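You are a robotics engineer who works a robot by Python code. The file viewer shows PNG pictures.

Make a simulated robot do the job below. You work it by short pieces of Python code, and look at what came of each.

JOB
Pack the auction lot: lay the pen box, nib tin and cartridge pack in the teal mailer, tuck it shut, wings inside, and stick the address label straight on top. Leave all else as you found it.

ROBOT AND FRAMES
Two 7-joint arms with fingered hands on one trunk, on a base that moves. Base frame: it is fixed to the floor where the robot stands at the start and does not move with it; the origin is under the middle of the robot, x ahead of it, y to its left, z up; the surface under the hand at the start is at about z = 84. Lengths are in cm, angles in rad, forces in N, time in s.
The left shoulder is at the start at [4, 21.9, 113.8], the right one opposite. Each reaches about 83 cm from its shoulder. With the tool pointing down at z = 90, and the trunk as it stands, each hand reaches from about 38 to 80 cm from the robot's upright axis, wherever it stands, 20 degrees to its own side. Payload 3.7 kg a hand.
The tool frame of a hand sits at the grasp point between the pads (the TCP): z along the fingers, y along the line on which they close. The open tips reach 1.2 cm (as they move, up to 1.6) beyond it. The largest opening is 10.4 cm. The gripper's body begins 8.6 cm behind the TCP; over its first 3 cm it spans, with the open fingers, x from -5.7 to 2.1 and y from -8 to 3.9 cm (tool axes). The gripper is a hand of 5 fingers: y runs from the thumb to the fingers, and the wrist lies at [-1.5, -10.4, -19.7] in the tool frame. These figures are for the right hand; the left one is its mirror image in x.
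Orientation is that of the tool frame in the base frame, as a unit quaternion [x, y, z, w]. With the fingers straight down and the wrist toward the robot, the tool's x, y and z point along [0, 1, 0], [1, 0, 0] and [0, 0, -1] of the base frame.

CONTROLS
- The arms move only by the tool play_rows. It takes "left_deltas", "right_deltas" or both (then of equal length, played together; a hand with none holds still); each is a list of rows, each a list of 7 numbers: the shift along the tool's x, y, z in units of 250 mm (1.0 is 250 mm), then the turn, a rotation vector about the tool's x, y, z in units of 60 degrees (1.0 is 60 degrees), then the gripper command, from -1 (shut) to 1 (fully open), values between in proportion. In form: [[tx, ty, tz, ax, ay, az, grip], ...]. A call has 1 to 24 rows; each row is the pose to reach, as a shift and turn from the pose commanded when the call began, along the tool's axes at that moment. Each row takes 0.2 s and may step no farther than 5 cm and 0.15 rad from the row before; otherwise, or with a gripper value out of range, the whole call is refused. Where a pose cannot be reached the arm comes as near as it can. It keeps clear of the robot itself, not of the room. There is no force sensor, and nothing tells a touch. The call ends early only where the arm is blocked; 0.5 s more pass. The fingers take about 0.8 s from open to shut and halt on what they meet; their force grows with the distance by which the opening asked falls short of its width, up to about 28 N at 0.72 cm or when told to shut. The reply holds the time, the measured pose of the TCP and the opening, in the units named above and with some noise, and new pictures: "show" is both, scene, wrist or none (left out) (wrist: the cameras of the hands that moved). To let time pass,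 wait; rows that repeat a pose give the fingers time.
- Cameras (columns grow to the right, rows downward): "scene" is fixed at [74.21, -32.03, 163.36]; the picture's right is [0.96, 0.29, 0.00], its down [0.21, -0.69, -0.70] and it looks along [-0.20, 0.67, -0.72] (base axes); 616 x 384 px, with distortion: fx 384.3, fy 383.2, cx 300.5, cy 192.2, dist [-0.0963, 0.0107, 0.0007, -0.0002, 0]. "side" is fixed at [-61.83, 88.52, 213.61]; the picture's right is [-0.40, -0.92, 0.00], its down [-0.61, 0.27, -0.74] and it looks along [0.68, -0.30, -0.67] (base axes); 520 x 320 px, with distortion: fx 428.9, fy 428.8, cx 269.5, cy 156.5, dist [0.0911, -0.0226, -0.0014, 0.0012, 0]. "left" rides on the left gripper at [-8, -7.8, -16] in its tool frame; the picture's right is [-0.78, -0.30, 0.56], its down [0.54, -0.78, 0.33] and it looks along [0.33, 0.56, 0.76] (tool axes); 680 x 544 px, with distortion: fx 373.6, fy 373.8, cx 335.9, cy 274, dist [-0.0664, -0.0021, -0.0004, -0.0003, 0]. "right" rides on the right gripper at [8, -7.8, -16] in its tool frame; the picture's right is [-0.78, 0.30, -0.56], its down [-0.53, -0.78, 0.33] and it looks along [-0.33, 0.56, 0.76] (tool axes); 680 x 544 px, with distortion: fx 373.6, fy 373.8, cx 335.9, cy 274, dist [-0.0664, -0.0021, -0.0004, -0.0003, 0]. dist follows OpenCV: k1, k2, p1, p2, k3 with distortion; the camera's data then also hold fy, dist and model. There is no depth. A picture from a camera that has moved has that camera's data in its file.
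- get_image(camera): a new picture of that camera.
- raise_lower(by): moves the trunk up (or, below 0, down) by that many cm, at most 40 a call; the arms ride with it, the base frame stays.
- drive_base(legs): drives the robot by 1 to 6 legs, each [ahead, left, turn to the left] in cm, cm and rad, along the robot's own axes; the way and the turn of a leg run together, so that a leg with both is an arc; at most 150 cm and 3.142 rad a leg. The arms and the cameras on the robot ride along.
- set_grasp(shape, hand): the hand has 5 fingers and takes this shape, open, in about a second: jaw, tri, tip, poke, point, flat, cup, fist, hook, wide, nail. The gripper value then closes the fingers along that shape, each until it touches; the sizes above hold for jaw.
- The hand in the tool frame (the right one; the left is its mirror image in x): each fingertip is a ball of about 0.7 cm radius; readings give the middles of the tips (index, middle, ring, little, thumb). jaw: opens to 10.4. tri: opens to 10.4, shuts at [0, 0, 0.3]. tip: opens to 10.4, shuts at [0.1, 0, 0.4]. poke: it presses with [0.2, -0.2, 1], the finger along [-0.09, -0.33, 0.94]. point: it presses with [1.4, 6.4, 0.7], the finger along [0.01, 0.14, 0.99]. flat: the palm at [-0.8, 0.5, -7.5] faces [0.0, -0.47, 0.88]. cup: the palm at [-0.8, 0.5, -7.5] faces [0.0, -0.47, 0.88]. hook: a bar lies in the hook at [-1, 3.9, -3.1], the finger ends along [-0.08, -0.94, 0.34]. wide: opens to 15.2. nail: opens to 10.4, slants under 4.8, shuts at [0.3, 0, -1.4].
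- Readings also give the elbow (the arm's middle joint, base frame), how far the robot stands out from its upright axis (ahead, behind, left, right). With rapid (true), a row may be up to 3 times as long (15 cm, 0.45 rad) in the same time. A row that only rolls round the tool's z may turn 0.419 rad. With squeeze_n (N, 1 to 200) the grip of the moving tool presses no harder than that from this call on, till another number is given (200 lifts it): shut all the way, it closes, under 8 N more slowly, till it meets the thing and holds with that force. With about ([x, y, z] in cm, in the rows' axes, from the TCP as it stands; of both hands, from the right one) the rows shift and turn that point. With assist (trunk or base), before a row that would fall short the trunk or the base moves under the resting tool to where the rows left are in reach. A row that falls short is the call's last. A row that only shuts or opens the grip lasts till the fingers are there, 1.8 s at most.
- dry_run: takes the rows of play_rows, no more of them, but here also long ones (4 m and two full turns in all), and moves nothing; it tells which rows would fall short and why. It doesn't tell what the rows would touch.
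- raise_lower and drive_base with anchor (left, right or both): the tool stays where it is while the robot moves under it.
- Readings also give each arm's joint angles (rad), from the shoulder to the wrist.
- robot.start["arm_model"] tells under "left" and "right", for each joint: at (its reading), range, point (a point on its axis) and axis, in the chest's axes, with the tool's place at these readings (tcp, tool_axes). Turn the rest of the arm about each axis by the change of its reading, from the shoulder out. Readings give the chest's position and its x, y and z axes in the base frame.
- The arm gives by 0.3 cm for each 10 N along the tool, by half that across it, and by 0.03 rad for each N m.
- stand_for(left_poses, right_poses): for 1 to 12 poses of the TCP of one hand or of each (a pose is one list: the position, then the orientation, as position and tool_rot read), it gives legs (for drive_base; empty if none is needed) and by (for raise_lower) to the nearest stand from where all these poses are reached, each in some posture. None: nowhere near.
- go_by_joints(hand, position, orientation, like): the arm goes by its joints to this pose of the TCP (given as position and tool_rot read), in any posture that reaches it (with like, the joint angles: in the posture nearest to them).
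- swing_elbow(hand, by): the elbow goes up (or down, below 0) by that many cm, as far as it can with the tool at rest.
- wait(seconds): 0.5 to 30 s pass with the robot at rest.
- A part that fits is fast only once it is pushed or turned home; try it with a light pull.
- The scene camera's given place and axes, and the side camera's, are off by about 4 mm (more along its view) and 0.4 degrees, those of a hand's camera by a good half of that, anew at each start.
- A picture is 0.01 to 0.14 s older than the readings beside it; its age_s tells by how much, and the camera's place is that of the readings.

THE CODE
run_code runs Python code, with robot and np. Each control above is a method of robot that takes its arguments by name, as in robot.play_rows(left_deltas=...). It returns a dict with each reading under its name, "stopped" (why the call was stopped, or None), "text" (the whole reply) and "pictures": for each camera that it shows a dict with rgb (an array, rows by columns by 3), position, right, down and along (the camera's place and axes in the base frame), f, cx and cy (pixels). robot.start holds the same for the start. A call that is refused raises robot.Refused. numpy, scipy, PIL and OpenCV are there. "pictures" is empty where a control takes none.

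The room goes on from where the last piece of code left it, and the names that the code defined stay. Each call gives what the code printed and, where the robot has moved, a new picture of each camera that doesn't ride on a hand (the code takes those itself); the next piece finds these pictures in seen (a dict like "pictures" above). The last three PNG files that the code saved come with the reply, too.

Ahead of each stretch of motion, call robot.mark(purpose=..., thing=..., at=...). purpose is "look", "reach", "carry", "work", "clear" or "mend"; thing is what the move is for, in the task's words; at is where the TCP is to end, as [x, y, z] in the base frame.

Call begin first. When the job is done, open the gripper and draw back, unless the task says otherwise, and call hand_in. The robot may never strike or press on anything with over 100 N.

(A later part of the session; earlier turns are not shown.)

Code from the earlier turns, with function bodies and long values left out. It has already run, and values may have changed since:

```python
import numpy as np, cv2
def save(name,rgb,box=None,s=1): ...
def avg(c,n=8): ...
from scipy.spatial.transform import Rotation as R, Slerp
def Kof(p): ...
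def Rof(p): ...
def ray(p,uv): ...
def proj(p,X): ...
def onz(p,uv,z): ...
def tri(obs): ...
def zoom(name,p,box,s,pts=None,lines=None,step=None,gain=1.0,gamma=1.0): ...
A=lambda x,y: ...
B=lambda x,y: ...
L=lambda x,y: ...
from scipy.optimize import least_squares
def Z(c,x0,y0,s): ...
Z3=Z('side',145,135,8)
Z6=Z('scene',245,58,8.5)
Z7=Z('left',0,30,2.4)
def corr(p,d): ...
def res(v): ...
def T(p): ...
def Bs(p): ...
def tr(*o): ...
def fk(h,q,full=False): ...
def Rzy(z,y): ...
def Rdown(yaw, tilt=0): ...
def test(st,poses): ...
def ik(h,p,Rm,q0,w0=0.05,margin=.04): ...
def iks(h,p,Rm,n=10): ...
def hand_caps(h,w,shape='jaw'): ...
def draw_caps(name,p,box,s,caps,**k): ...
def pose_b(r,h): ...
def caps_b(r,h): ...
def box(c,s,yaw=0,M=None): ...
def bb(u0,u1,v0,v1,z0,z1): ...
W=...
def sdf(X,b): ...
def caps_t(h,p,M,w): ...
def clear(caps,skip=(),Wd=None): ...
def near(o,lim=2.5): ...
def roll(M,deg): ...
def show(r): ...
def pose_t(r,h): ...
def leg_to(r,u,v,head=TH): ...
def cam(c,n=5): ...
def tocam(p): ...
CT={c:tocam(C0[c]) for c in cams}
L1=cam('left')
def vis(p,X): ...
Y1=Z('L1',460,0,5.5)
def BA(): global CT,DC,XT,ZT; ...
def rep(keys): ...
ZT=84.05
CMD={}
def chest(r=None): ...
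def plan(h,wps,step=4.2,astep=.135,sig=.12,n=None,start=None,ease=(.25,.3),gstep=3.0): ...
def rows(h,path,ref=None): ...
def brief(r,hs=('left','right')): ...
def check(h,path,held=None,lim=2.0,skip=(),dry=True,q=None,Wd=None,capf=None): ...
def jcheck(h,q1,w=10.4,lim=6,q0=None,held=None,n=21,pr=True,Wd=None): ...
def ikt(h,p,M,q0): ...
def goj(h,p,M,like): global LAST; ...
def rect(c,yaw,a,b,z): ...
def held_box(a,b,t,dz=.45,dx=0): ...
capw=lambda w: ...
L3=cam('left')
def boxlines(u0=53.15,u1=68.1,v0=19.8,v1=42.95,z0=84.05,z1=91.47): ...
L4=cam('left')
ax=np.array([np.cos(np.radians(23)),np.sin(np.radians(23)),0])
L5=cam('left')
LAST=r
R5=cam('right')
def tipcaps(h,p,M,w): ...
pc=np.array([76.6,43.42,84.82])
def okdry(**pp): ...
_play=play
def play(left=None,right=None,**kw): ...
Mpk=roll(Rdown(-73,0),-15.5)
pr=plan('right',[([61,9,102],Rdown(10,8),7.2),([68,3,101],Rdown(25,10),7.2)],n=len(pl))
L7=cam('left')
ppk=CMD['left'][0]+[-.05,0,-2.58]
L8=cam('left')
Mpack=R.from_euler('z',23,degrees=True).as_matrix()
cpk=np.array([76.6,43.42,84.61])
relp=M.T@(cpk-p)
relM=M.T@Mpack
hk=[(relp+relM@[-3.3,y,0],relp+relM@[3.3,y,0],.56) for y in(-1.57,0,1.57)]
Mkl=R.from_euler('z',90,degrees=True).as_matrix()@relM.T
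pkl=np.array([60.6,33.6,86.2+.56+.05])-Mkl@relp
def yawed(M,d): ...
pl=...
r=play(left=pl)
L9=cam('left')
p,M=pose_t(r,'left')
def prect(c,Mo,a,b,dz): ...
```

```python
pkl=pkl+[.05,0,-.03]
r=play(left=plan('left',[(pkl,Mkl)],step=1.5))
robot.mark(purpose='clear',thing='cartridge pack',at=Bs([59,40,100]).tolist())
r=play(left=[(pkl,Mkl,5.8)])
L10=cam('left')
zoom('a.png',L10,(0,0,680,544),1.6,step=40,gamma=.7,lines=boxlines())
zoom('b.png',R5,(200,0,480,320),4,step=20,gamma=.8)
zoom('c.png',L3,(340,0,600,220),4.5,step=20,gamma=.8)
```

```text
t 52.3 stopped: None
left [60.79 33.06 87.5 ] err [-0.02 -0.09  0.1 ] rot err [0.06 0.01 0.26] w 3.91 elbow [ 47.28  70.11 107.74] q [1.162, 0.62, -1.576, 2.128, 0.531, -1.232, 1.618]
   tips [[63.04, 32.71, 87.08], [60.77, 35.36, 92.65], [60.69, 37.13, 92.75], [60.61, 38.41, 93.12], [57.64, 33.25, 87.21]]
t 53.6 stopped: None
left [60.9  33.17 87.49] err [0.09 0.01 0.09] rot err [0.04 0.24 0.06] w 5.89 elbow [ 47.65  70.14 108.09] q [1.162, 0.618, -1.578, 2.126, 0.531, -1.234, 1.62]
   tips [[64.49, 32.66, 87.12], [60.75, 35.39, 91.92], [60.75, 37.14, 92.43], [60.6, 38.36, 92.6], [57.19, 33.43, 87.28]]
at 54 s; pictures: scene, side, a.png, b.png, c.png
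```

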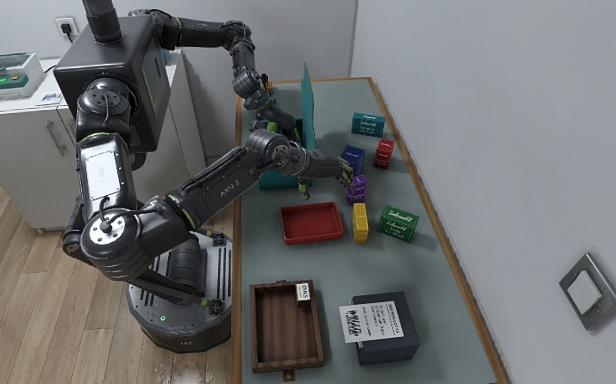

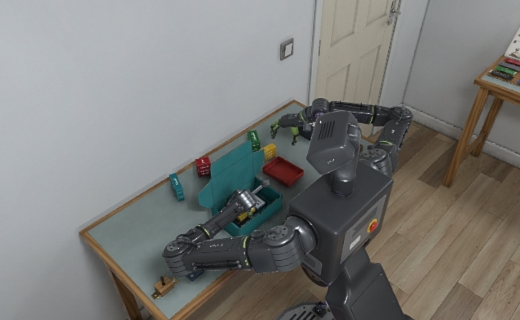

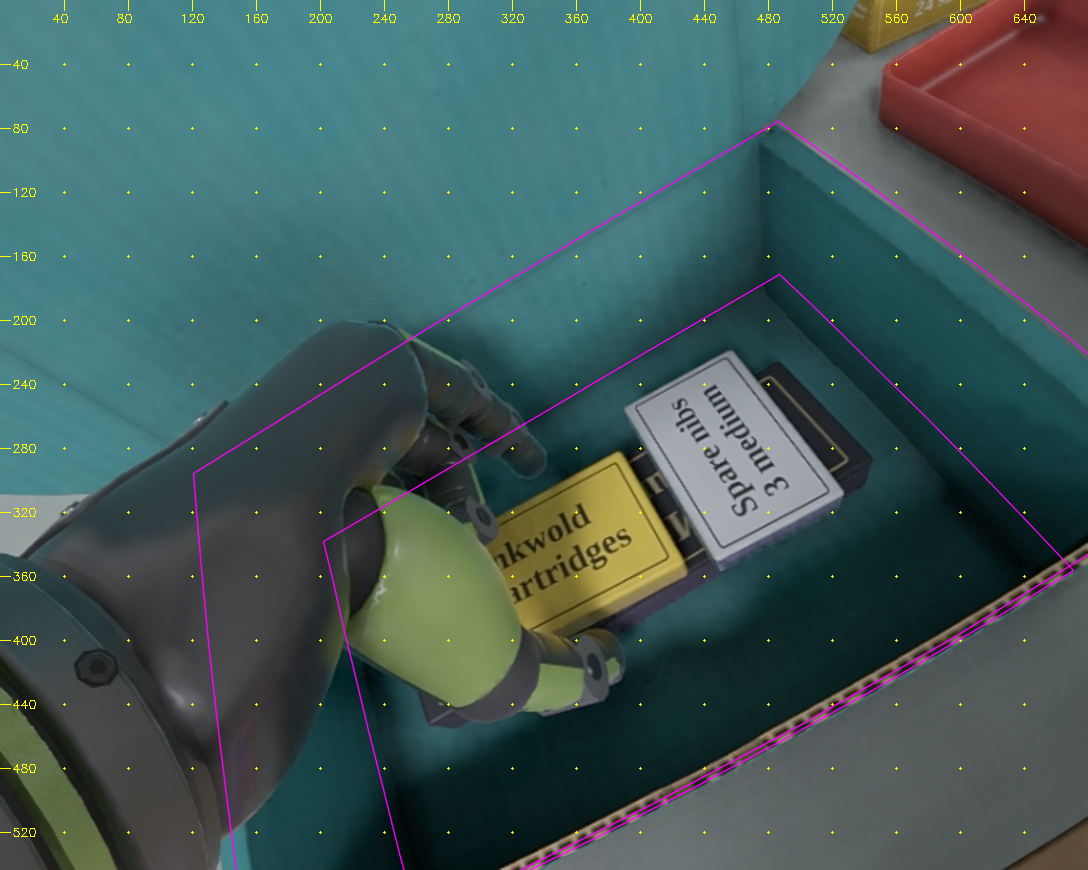

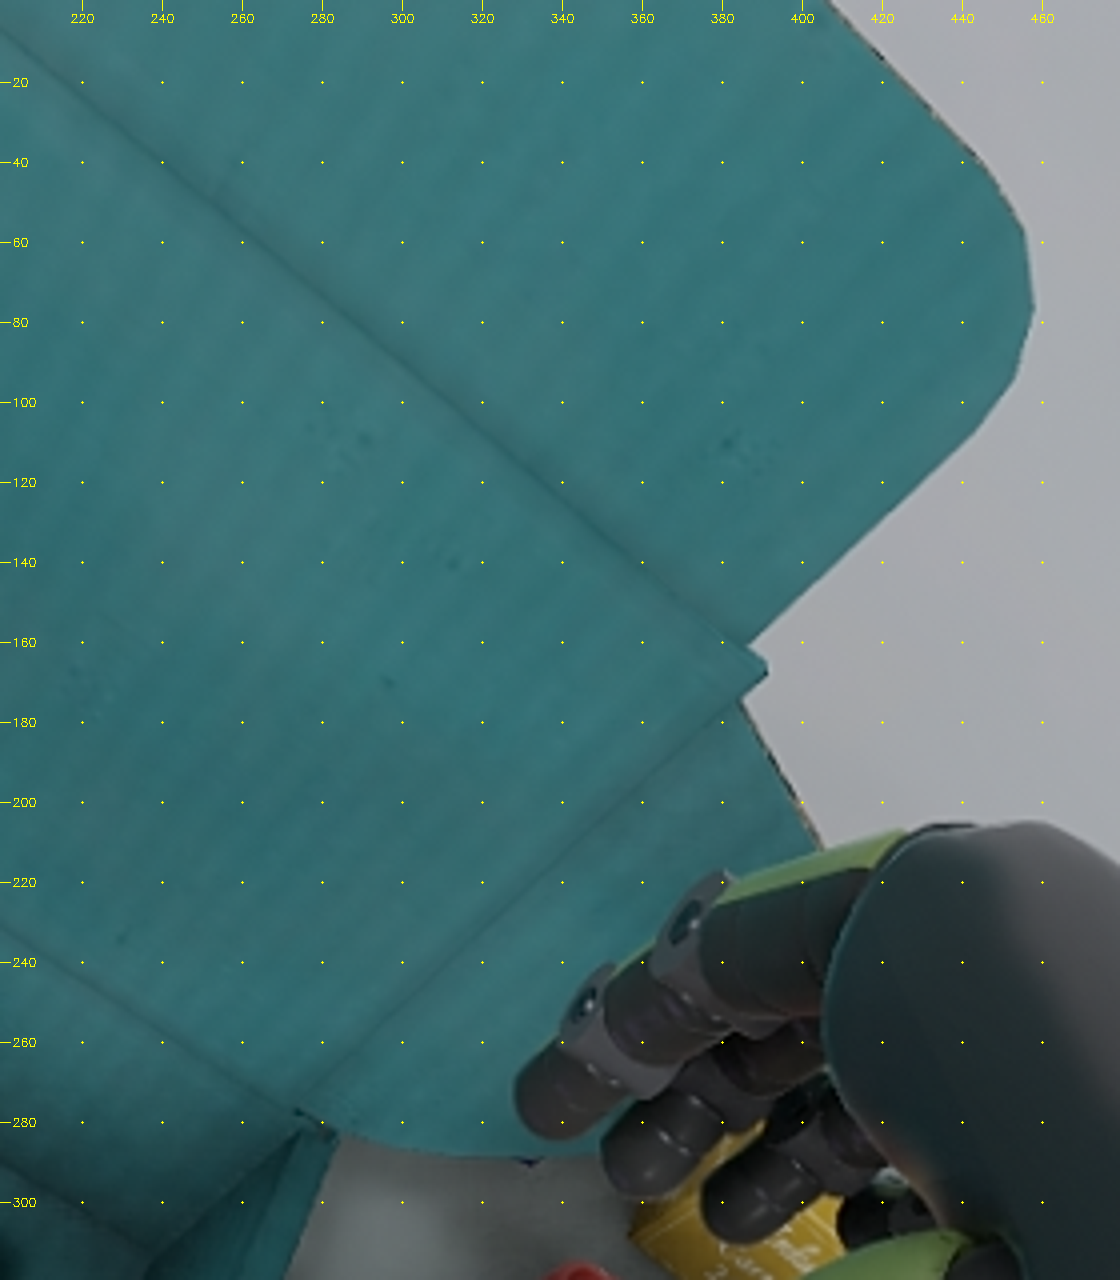

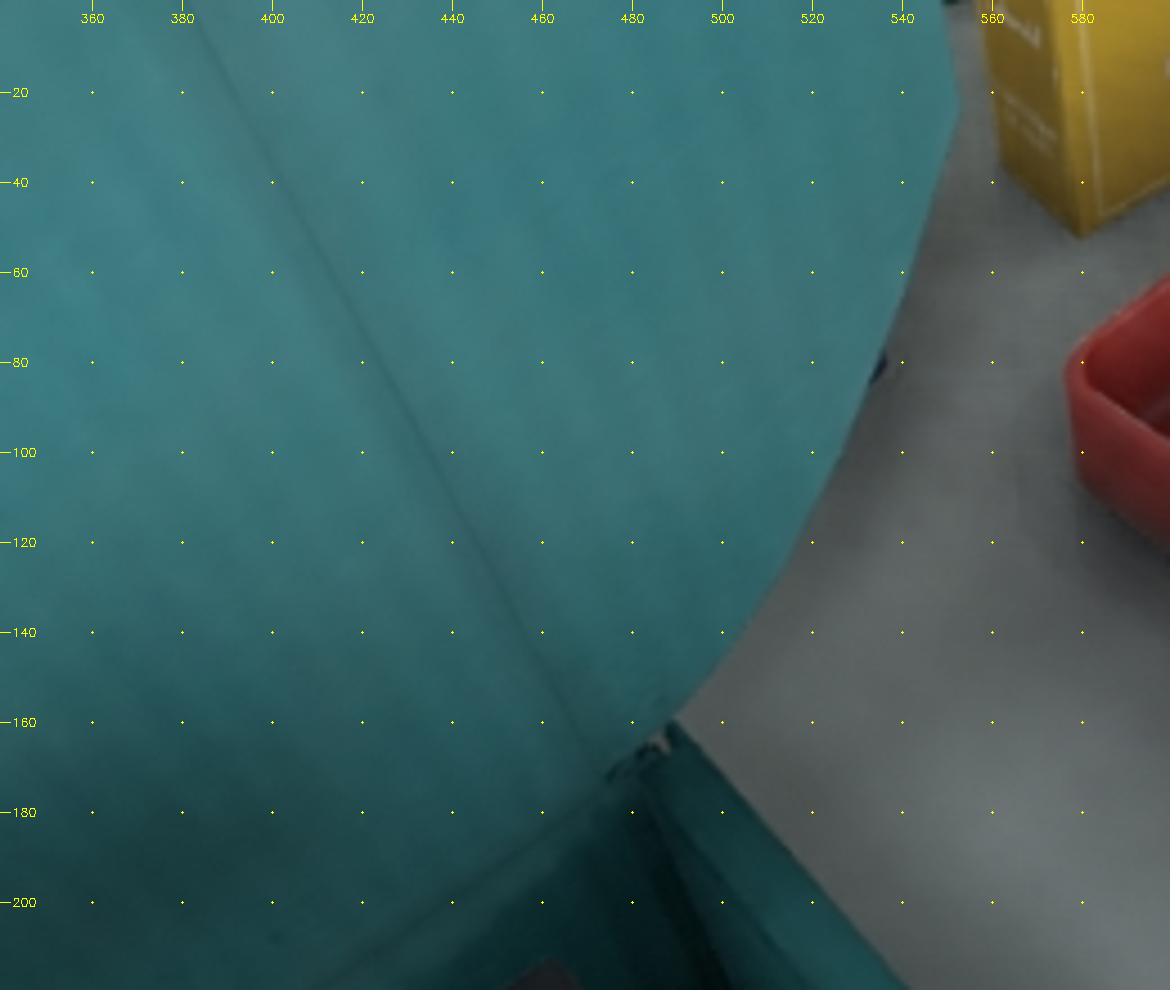

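```python
U1=Z('R5',200,0,4);U2=Z('L3',340,0,4.5)
l0=CT['left']
for n,a,b in [('lid corner',(767,668),(556,164)),('flap notch',(750,641),(541,175)),('wing notch',(741,700),(571,175))]:
    print(n,tri([(R5,U1(*a)[1]),(l0,Z7(*b)[1])]))
def onpl(p,uv,P0_,n):
    o,d=ray(p,uv);n=np.array(n,float);return o+d*((np.array(P0_)-o)@n)/(d@n)
print('lid L corner',tri([(L3,(56.3,275.5)),(CT['side'],Z3(525,345)[1])]), tri([(L3,(56.3,275.5)),(CT['scene'],Z6(482,175)[1])]))
print('wing L low corner',tri([(L7,(641.5,384)),(L1,Y1(826,76)[1]),(L5,(479.5,269))]))
for U in (67.75,):
    print('flap R5',[onpl(R5,U1(*q)[1],[U,0,0],[1,0,0]) for q in [(830,0),(985,165),(1026,232),(1035,308),(1015,380),(975,434),(750,641),(767,668),(741,700),(820,845),(298,1108)]])
    print('wing L3',[onpl(L3,U2(*q)[1],[U,0,0],[1,0,0]) for q in [(942,0),(960,105),(900,305),(840,460),(785,570),(725,660),(675,718),(607,775),(195,15)]])
    print('l0',[onpl(l0,Z7(*q)[1],[U,0,0],[1,0,0]) for q in [(717,76),(785,165),(810,230),(814,290),(808,340),(330,100),(385,65),(440,85),(63,535),(100,590)]])
print('walls',[onz(L4,((x+.5)/2-.5,(y+.5)/2-.5),91.47) for x,y in [(848,98),(872,55),(1360,510),(1360,575)]])
```

```text
lid corner (array([ 68.13,  20.93, 105.8 ]), array([0.08, 0.08]))
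flap notch (array([ 67.43,  21.62, 106.28]), array([0.06, 0.06]))
wing notch (array([ 68.01,  20.88, 105.19]), array([0.08, 0.08]))
lid L corner (array([ 67.8 ,  41.86, 106.08]), array([0.18, 0.18])) (array([ 67.28,  41.58, 106.26]), array([0.19, 0.19]))
wing L low corner (array([67.93, 48.34, 97.67]), array([0.09, 0.05, 0.13]))
flap R5 [array([ 67.75,  26.28, 112.62]), array([ 67.75,  23.75, 112.6 ]), array([ 67.75,  22.84, 112.43]), array([ 67.75,  22.1 , 111.93]), array([ 67.75,  21.61, 111.19]), array([ 67.75,  21.46, 110.4 ]), array([ 67.75,  21.53, 106.21]), array([ 67.75,  21.05, 106.06]), array([ 67.75,  20.96, 105.4 ]), array([ 67.75,  18.27, 104.39]), array([67.75, 21.03, 92.1 ])]
wing L3 [array([67.75, 14.77, 99.11]), array([67.75, 14.77, 97.81]), array([67.75, 15.84, 95.87]), array([67.75, 16.94, 94.26]), array([67.75, 17.96, 93.11]), array([67.75, 19.06, 92.27]), array([67.75, 19.95, 91.85]), array([67.75, 21.09, 91.67]), array([ 67.75,  21.17, 104.15])]
l0 [array([ 67.75,  14.71, 103.01]), array([67.75, 14.93, 98.46]), array([67.75, 15.91, 95.57]), array([67.75, 17.55, 93.45]), array([67.75, 19.32, 92.  ]), array([ 67.75,  23.96, 112.53]), array([ 67.75,  22.13, 111.85]), array([ 67.75,  21.52, 110.29]), array([ 67.75,  40.  , 112.33]), array([ 67.75,  41.47, 110.56])]
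walls [array([67.22, 20.8 , 91.47]), array([67.85, 19.89, 91.47]), array([55.4 , 19.85, 91.47]), array([54.79, 20.31, 91.47])]
at 54 s; pictures: none, as the robot has not moved
```

```python
BX=dict(du=0.,dv=0.,yaw=0.)
HU,HZ,VC,LL,HW,FL_=67.87,91.65,31.38,14.4,10.35,6.5
WING=[(0,0),(.2,1.1),(.6,2),(1.45,3.1),(2.6,4.1),(4.2,5.2),(6.1,6.4),(11.3,6.4),(13.7,0)]
FLAP=[(0,-9.85),(4.3,-9.85),(5.1,-9.75),(5.85,-9.25),(6.35,-8.5),(6.5,-7.6),(6.5,7.6),(6.35,8.5),(5.85,9.25),(5.1,9.75),(4.3,9.85),(0,9.85)]
ev=np.array([0,1.,0])
def bx(p,b=None):
    b=b or BX;c=np.array([60.63,VC,0]);return (np.array(p,float)-c)@R.from_euler('z',b['yaw'],degrees=True).as_matrix().T+c+[b['du'],b['dv'],0]
def ldir(al): a=np.radians(al);return np.array([-np.cos(a),0,np.sin(a)]),np.array([-np.sin(a),0,-np.cos(a)])   # along lid, inner normal
H0=np.array([HU,VC,HZ])
def lidp(al,s,v,n=0): e,ni=ldir(al);return H0+s*e+v*ev-n*ni
def wingp(al,be,sg,s,w,n=0):   # sg=-1 right, +1 left; n: outward offset
    e,ni=ldir(al);b=np.radians(be);d=np.cos(b)*sg*ev+np.sin(b)*ni;no=np.sin(b)*sg*ev-np.cos(b)*ni
    return H0+s*e+sg*HW*ev+w*d+n*no
def flapp(al,ga,t,v,n=0):
    e,ni=ldir(al);g=np.radians(ga);d=np.cos(g)*e+np.sin(g)*ni;no=np.sin(g)*e-np.cos(g)*ni
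    return H0+LL*e+v*ev+t*d+n*no
def mlines(al,bR,bL,ga,b=None):
    Ls=[[lidp(al,s,v) for s,v in[(0,-HW),(LL,-HW),(LL,HW),(0,HW)]],[wingp(al,bR,-1,*q) for q in WING],[wingp(al,bL,1,*q) for q in WING],[flapp(al,ga,*q) for q in FLAP]]+boxlines()
    return [bx(l,b) for l in Ls]
def mboxes(al,bR,bL,ga):
    o={};Rz=R.from_euler('z',BX['yaw'],degrees=True).as_matrix()
    def pl_(f,a0,a1,b0,b1):
        c=f((a0+a1)/2,(b0+b1)/2);x=f(1,0)-f(0,0);y=f(0,1)-f(0,0);return (bx(c),np.array([(a1-a0)/2,(b1-b0)/2,.15]),Rz@np.array([x,y,np.cross(x,y)]).T)
    o['lid']=pl_(lambda s,v:lidp(al,s,v),0,LL,-HW,HW);o['flap']=pl_(lambda t,v:flapp(al,ga,t,v),0,FL_,-9.85,9.85)
    for k,be,sg in(('wingR',bR,-1),('wingL',bL,1)):
        f=lambda s,w:wingp(al,be,sg,s,w)
        o[k]=pl_(f,5.5,11.5,0,6.4);o[k+'2']=pl_(f,2,12.8,0,3.6)
    return o
def world(al,bR,bL,ga):
    w={k:v for k,v in W.items() if k not in('lid','wingR','wingL')};w.update(mboxes(al,bR,bL,ga));return w
W['pack']=bb(58.3,62.9,29.6,37.6,86.2,87.35)
# right hand: handshake pose, fingertips behind the wing
MwR=Rzy([0,np.cos(np.radians(25)),-np.sin(np.radians(25))],[1,0,0]);wR=9.0
tipR=np.array([-.2,wR/2+.65,.4])
def tcpR(be,al=90,s=8.2,w=4.8): return wingp(al,be,-1,s,w,.87)-MwR@tipR
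pL=np.array([61.3,35,95.5])
print(near(clear(tipcaps('left',pL,Mkl,5.8),Wd=world(90,0,0,0)),3))
st_old=LAST['chest position']
LAST=dict(LAST);LAST['chest position']=Bs([7,31.3,118.75]).tolist()
qq=ikt('right',*CMD['right'],LAST['right_joint angles'])[0];print(qq,ikt('left',pL,Mkl,LAST['left_joint angles']))
p0=tcpR(0)+[1.2,0,0]
pr=plan('right',[(p0+[.3,-5,.5],MwR,wR),(p0,MwR,wR)],sig=.8)
qq=check('right',pr,lim=3,dry=False,q=qq,Wd=world(90,0,0,0))
for be in(0,20,45,70,90,115,130):
    p=tcpR(be);qq,e=ikt('right',p,MwR,qq);print(be,p,round(e,2),qq,near(clear(caps_t('right',p,MwR,wR),Wd=world(90,be,0,0)),1.5))
LAST['chest position']=st_old
```

```text
{'lid': (0.7, 'f0'), 'wingL2': (2.0, 'palm'), 'wingL': (2.1, 'palm'), 'flap': (2.7, 'palm')}
[ 1.29  0.98 -1.16  1.51  1.35 -0.92  0.07] (array([ 1.35,  0.57, -1.43,  1.74,  0.92, -1.1 ,  1.23]), np.float64(9.856970326527862e-05))
right 12 rows; ik err 0.0 q end [ 0.93  0.93 -1.    1.55  1.96 -0.51  0.47] elbow [ 27.87 -15.22 107.33] 
   near {'wingR': (1.2, 'f0', 10), 'wingR2': (1.3, 'f0', 11)}
0 [ 63.59  15.95 100.2 ] 0.0 [ 0.91  0.97 -1.01  1.61  1.95 -0.49  0.5 ] {'wingR': (-0.0, 'f0'), 'wingR2': (0.3, 'f0')}
20 [ 61.9   15.94 100.2 ] 0.0 [ 0.89  1.02 -1.02  1.68  1.94 -0.45  0.54] {'wingR': (-0.2, 'f0'), 'wingR2': (0.2, 'f0')}
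45 [ 59.94  16.74 100.2 ] 0.0 [ 0.89  1.06 -1.06  1.77  1.87 -0.39  0.62] {'wingR': (-0.3, 'f0'), 'wingR2': (0.2, 'f0')}
70 [ 58.51  18.29 100.2 ] 0.0 [ 0.91  1.08 -1.11  1.85  1.73 -0.34  0.78] {'wingR': (-0.5, 'f0'), 'wingR2': (0.3, 'f0')}
90 [ 57.92  19.88 100.2 ] 0.0 [ 0.93  1.06 -1.14  1.89  1.57 -0.32  0.95] {'wingR': (-0.5, 'f0'), 'wingR2': (0.4, 'f0')}
115 [ 58.    21.99 100.2 ] 0.0 [ 0.92  1.01 -1.13  1.9   1.38 -0.34  1.13] {'wingR': (-0.5, 'f0'), 'wingR2': (0.5, 'f0')}
130 [ 58.48  23.17 100.2 ] 0.0 [ 0.92  0.97 -1.12  1.89  1.31 -0.36  1.19] {'wingR': (-0.4, 'f0'), 'wingR2': (0.4, 'f0')}
at 54 s; pictures: none, as the robot has not moved
```

```python
tipR=np.array([.58,wR/2+.62,.35])
def tcpR(be,al=90,s=8.3,w=4.8): return wingp(al,be,-1,s,w,.87)-MwR@tipR
pL=np.array([61.0,35,95.5])
p0=tcpR(0)+[1.0,0,0]
pr=plan('right',[(p0+[.5,-5,.5],MwR,wR),(p0,MwR,wR)],sig=.8)
pl=plan('left',[(pkl+[0,0,4],Mkl),(pL,Mkl)],n=len(pr)//2)
qq=check('right',pr,lim=3,dry=False,Wd=world(90,0,0,0))
check('right',[(tcpR(b),MwR,wR) for b in range(0,131,10)],q=qq,lim=3,dry=False,skip=('wingR','wingR2'),Wd=world(90,0,0,0))
check('left',pl,lim=2,dry=False,Wd=world(90,0,0,0),capf=tipcaps)
robot.mark(purpose='reach',thing='right wing of the mailer',at=Bs(p0).tolist())
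r=play(left=pl,right=pr)
def views(st,cs=('left','right','scene'),caps=False):
    global V
    V={c:cam(c,4) for c in cs}
    for c,nm in zip(cs,'abc'):
        bxx,s={'scene':((225,40,365,205),6.5),'side':((170,125,310,260),7.5)}.get(c,((0,0,680,544),1.8))
        zoom(nm+'.png',V[c],bxx,s,gamma=.75,lines=mlines(*st) if st else None,step=40 if s<3 else 20)
views((90,0,0,0))
```

```text
right 12 rows; ik err 0.0 q end [ 0.95  1.3  -1.28  2.04  1.96 -0.19  0.58] elbow [ 31.99 -20.96 112.92] 
   near {'wingR': (1.0, 'f0', 11), 'wingR2': (1.3, 'f0', 11)}
right 14 rows; ik err 0.0 q end [ 0.55  1.18 -0.92  2.32  0.72 -0.37  1.71] elbow [ 31.27 -19.66 107.59] 
   near {'lid': (2.8, 'f0', 13)}
left 6 rows; ik err 0.0 q end [ 1.32  0.7  -1.47  2.23  0.77 -1.31  1.56] elbow [ 47.6   71.85 112.59] 
   near {'pack': (0.4, 'th', 0), 'lid': (1.0, 'f0', 4), 'penbox': (1.2, 'th', 0), 'back': (1.5, 'f0', 0)}
t 56.4 stopped: None
left [60.93 35.04 95.53] err [-0.07  0.04  0.03] rot err [0.04 0.24 0.06] w 5.89 elbow [ 47.73  71.86 112.33] q [1.318, 0.689, -1.463, 2.227, 0.77, -1.323, 1.56]
   tips [[64.53, 34.54, 95.16], [60.72, 37.18, 99.86], [60.68, 39.0, 100.32], [60.76, 40.24, 100.45], [57.23, 35.3, 95.32]]
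right [64.64 15.8  99.75] err [0.02 0.13 0.18] rot err [ 0.18  0.09 -0.28] w 8.86 elbow [ 31.92 -20.57 113.29] q [0.984, 1.306, -1.314, 2.047, 1.979, -0.178, 0.578]
   tips [[69.86, 16.37, 100.1], [69.93, 15.71, 98.66], [69.76, 14.74, 97.2], [69.8, 12.52, 96.47], [59.32, 16.08, 99.55]]
at 56 s; pictures: scene, side, a.png, b.png, c.png
```

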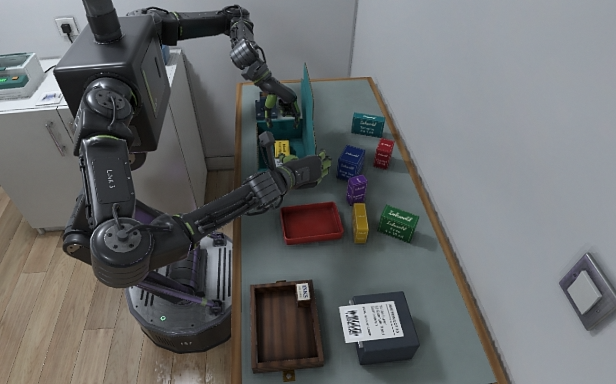

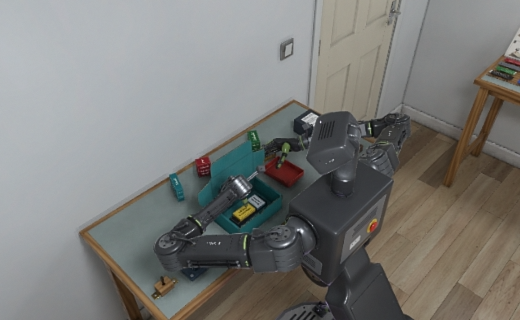

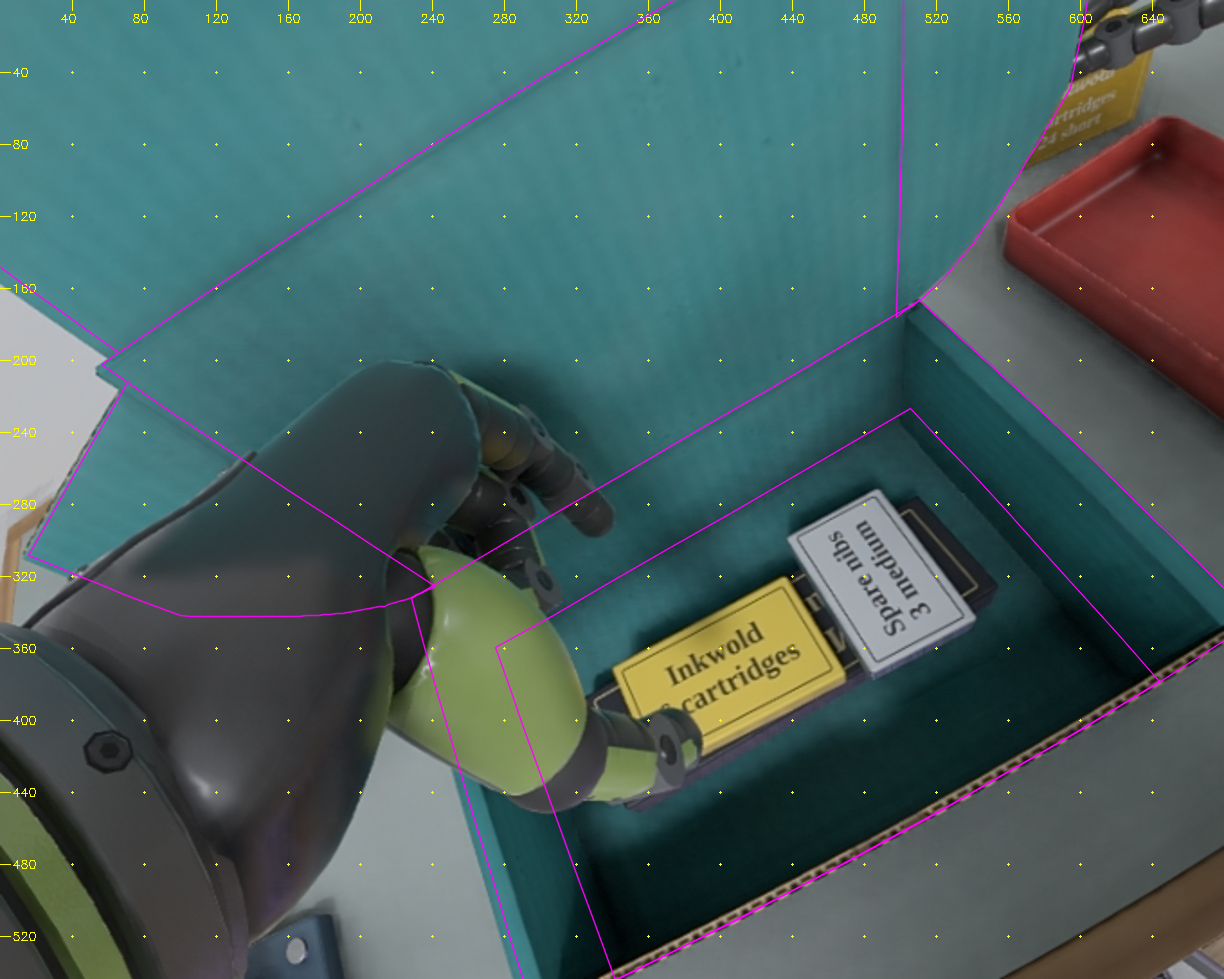

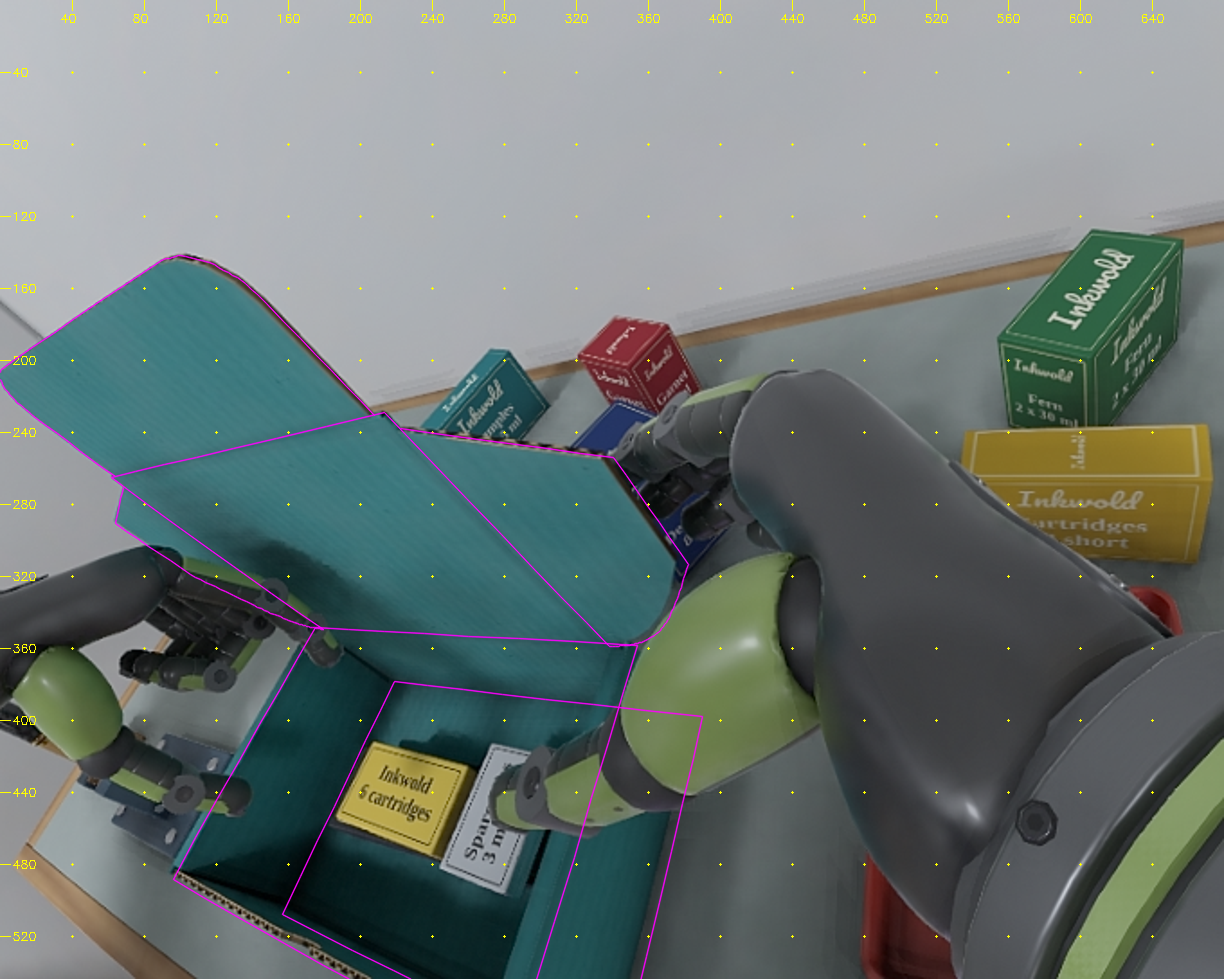

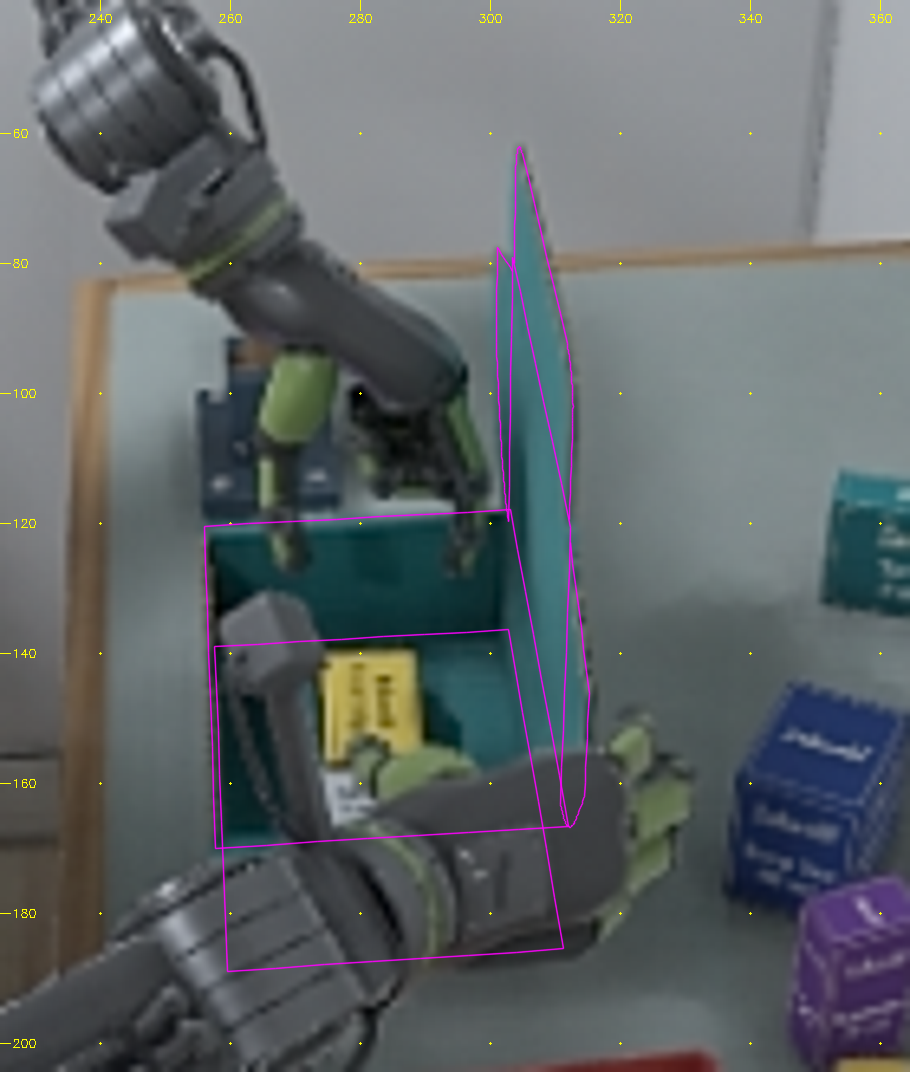

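```python
robot.mark(purpose='work',thing='right wing of the mailer',at=Bs(tcpR(115)).tolist())
pr=plan('right',[(tcpR(b),MwR,wR) for b in range(0,56,11)],step=1.5,sig=0)
r=play(right=pr)
views((90,55,0,0))
```

```text
t 58.0 stopped: None
right [59.48 17.14 99.9 ] err [0.17 0.14 0.33] rot err [ 0.03  0.03 -0.13] w 8.9 elbow [ 29.38 -21.73 115.15] q [1.002, 1.408, -1.422, 2.238, 1.293, -0.079, 1.241]
   tips [[64.69, 17.73, 100.26], [64.77, 17.07, 98.81], [64.61, 16.09, 97.36], [64.65, 13.87, 96.64], [54.16, 17.41, 99.7]]
at 58 s; pictures: scene, side, a.png, b.png, c.png
```

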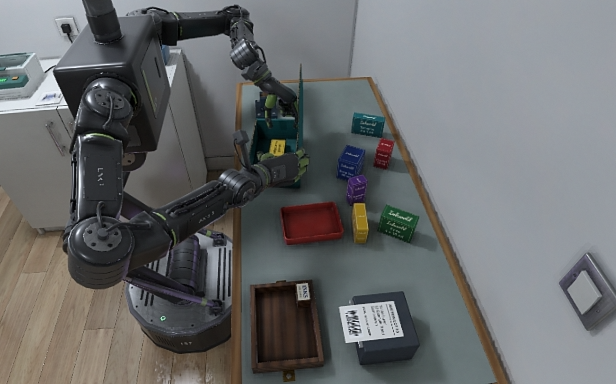

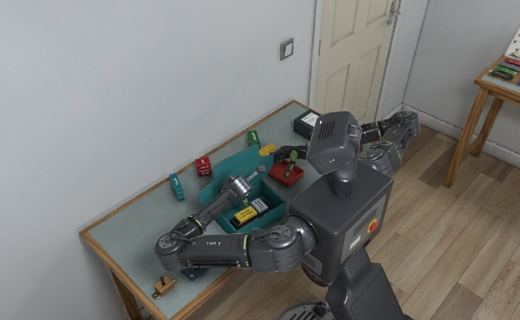

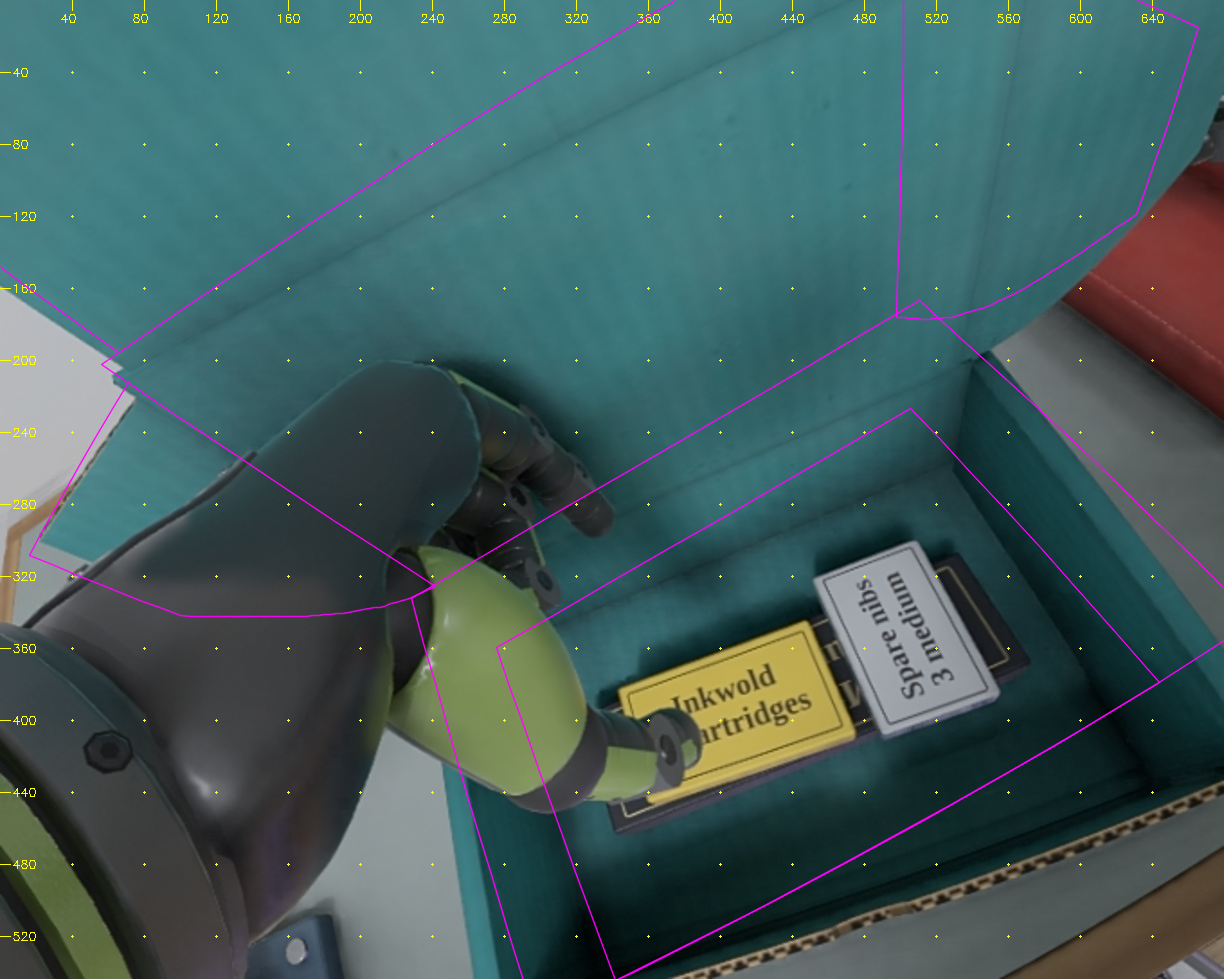

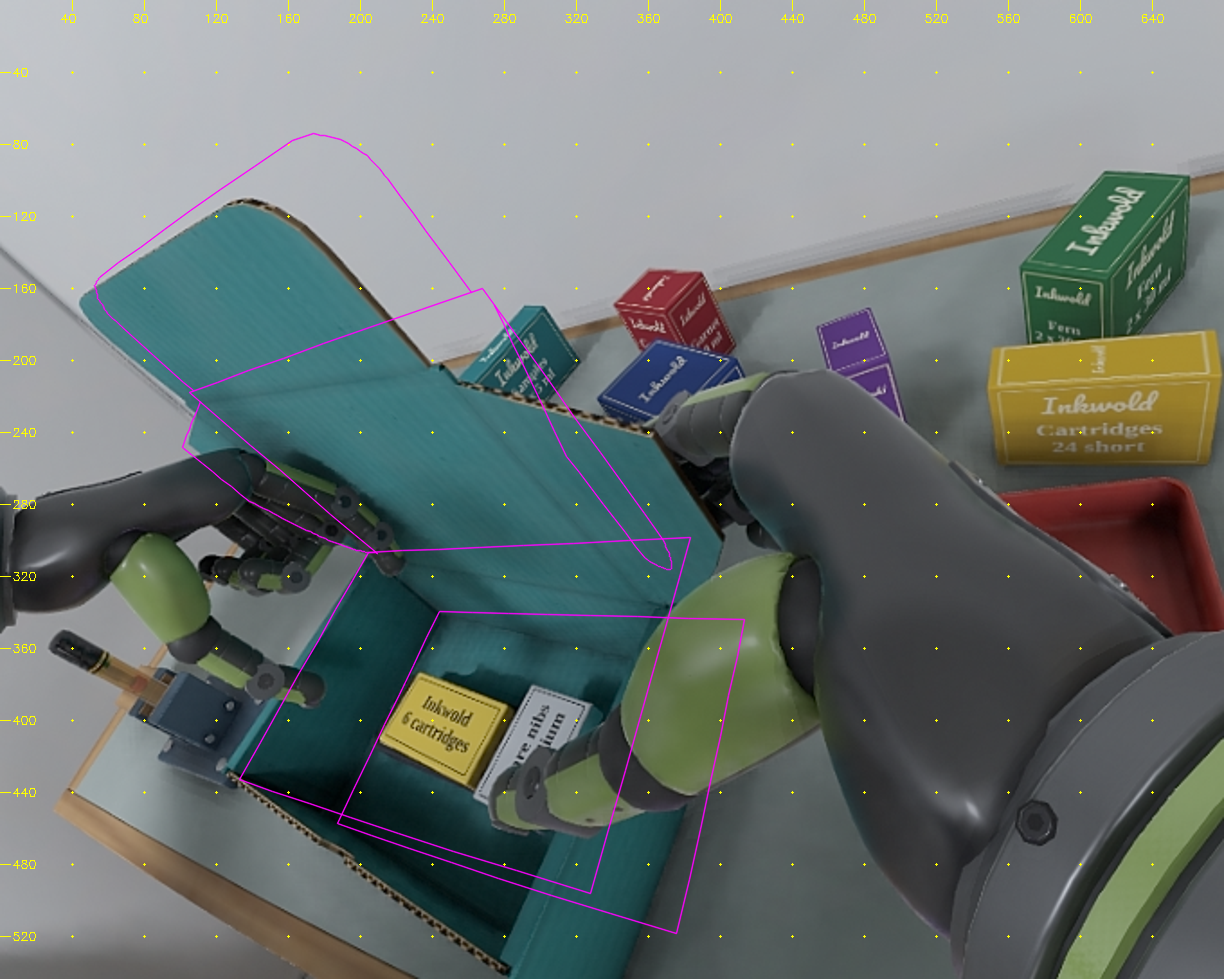

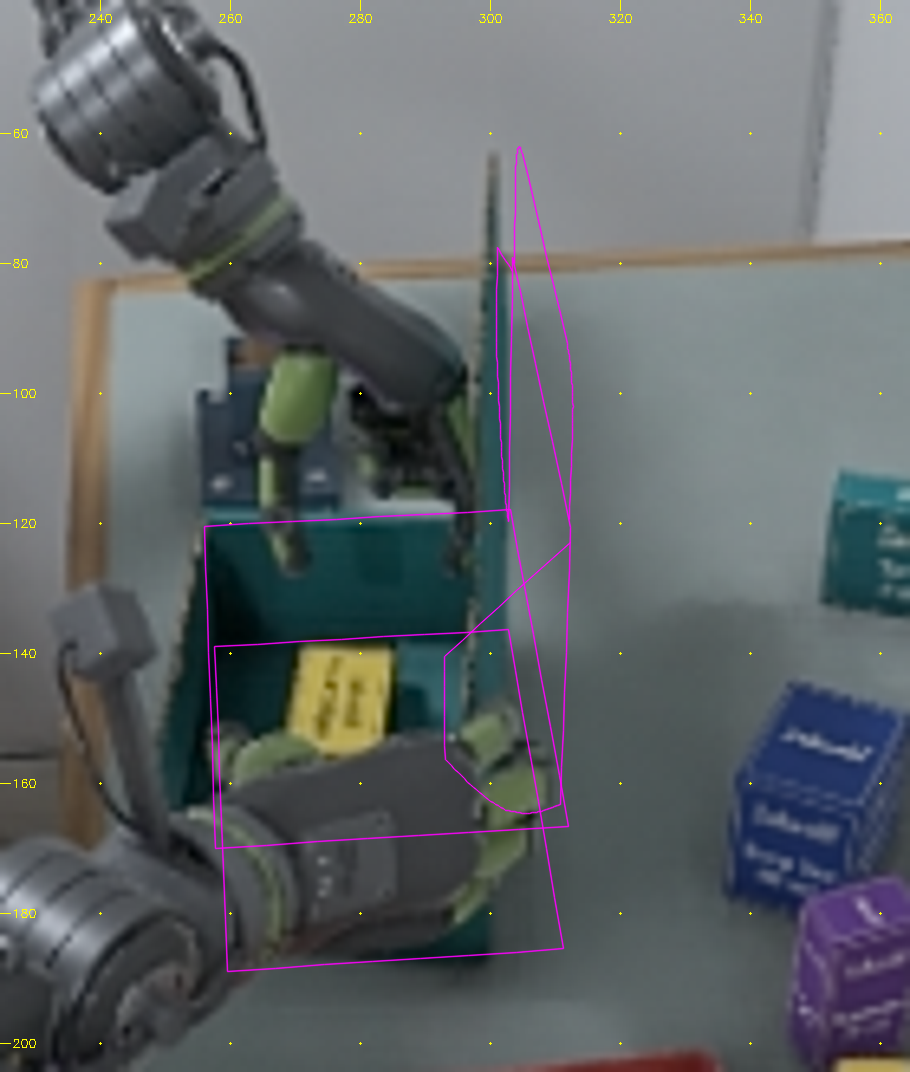

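```python
ST=dict(al=90.,bR=0.,bL=0.,ga=0.)
def feat(n,x):
    al,bR,bL,ga=x['al'],x['bR'],x['bL'],x['ga']
    F={'FR':(53.15,19.8,91.47),'FL':(53.15,42.95,91.47),'BR':(68.1,19.8,91.47),'BL':(68.1,42.95,91.47),
       'FRb':(53.15,19.8,ZT),'FLb':(53.15,42.95,ZT),'BRb':(68.1,19.8,ZT),'BLb':(68.1,42.95,ZT)}
    if isinstance(n,tuple):
        k=n[0];p=lidp(al,*n[1:]) if k=='lid' else flapp(al,ga,*n[1:]) if k=='flap' else wingp(al,bR,-1,*n[1:]) if k=='wR' else wingp(al,bL,1,*n[1:]) if k=='wL' else np.array(n[1:])
    elif n in F: p=F[n]
    else: p={'lidR':lidp(al,LL,-HW),'lidL':lidp(al,LL,HW),'wRt':wingp(al,bR,-1,11.3,6.4),'wRb':wingp(al,bR,-1,6.1,6.4),'wLt':wingp(al,bL,1,11.3,6.4),'wLb':wingp(al,bL,1,6.1,6.4),'hR':lidp(al,0,-HW),'hL':lidp(al,0,HW)}[n]
    return bx(p,x)
ZM={'scene':(225,40,6.5),'side':(170,125,7.5),'left':(0,0,1.8),'right':(0,0,1.8)}
def fit(obs,free=('du','dv','yaw','al','bR','bL','ga'),commit=True):
    x0={**BX,**ST};O=[(V[c],n,Z(c,*ZM[c])(*q)[1]) for c in obs for n,q in obs[c]]
    def res(v):
        x=dict(x0);x.update(zip(free,v))
        return np.r_[np.concatenate([(proj(p,feat(n,x))[0]-uv)*np.linalg.norm(feat(n,x)-p['position'])/p['f']*10 for p,n,uv in O]),[(x[k]-x0[k])*.002 for k in free]]
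    s=least_squares(res,[x0[k] for k in free],loss='soft_l1');x=dict(x0);x.update(zip(free,s.x))
    print({k:round(float(v),2) for k,v in x.items()},'res mm',np.hypot(*s.fun[:2*len(O)].reshape(-1,2).T).round(1))
    if commit:
        BX.update({k:x[k] for k in BX});ST.update({k:x[k] for k in ST})
    return x
def stt(): return ST['al'],ST['bR'],ST['bL'],ST['ga']
def redraw(cs=None):
    for c,nm in zip(cs or list(V),'abc'):
        bxx,s={'scene':((225,40,365,205),6.5),'side':((170,125,310,260),7.5)}.get(c,((0,0,680,544),1.8))
        zoom(nm+'.png',V[c],bxx,s,gamma=.75,lines=mlines(*stt()),step=40 if s<3 else 20)
fit({'right':[('lidR',(441,366)),('wRt',(654,434)),('wRb',(725,538)),('hR',(664,607)),('FL',(227,776)),('wLt',(189,441)),(('flap',6.5,-7.6),(226,203))],
     'left':[('lidL',(112,377)),('wLt',(40,540)),('BR',(990,352))]})
redraw()
```

```text
{'du': -1.79, 'dv': 0.63, 'yaw': -8.14, 'al': 88.16, 'bR': 2.49, 'bL': -1.08, 'ga': -0.49} res mm [1.5 1.  1.8 6.4 2.2 1.  1.  0.7 1.3 0.4]
at 58 s; pictures: a.png, b.png, c.png
```

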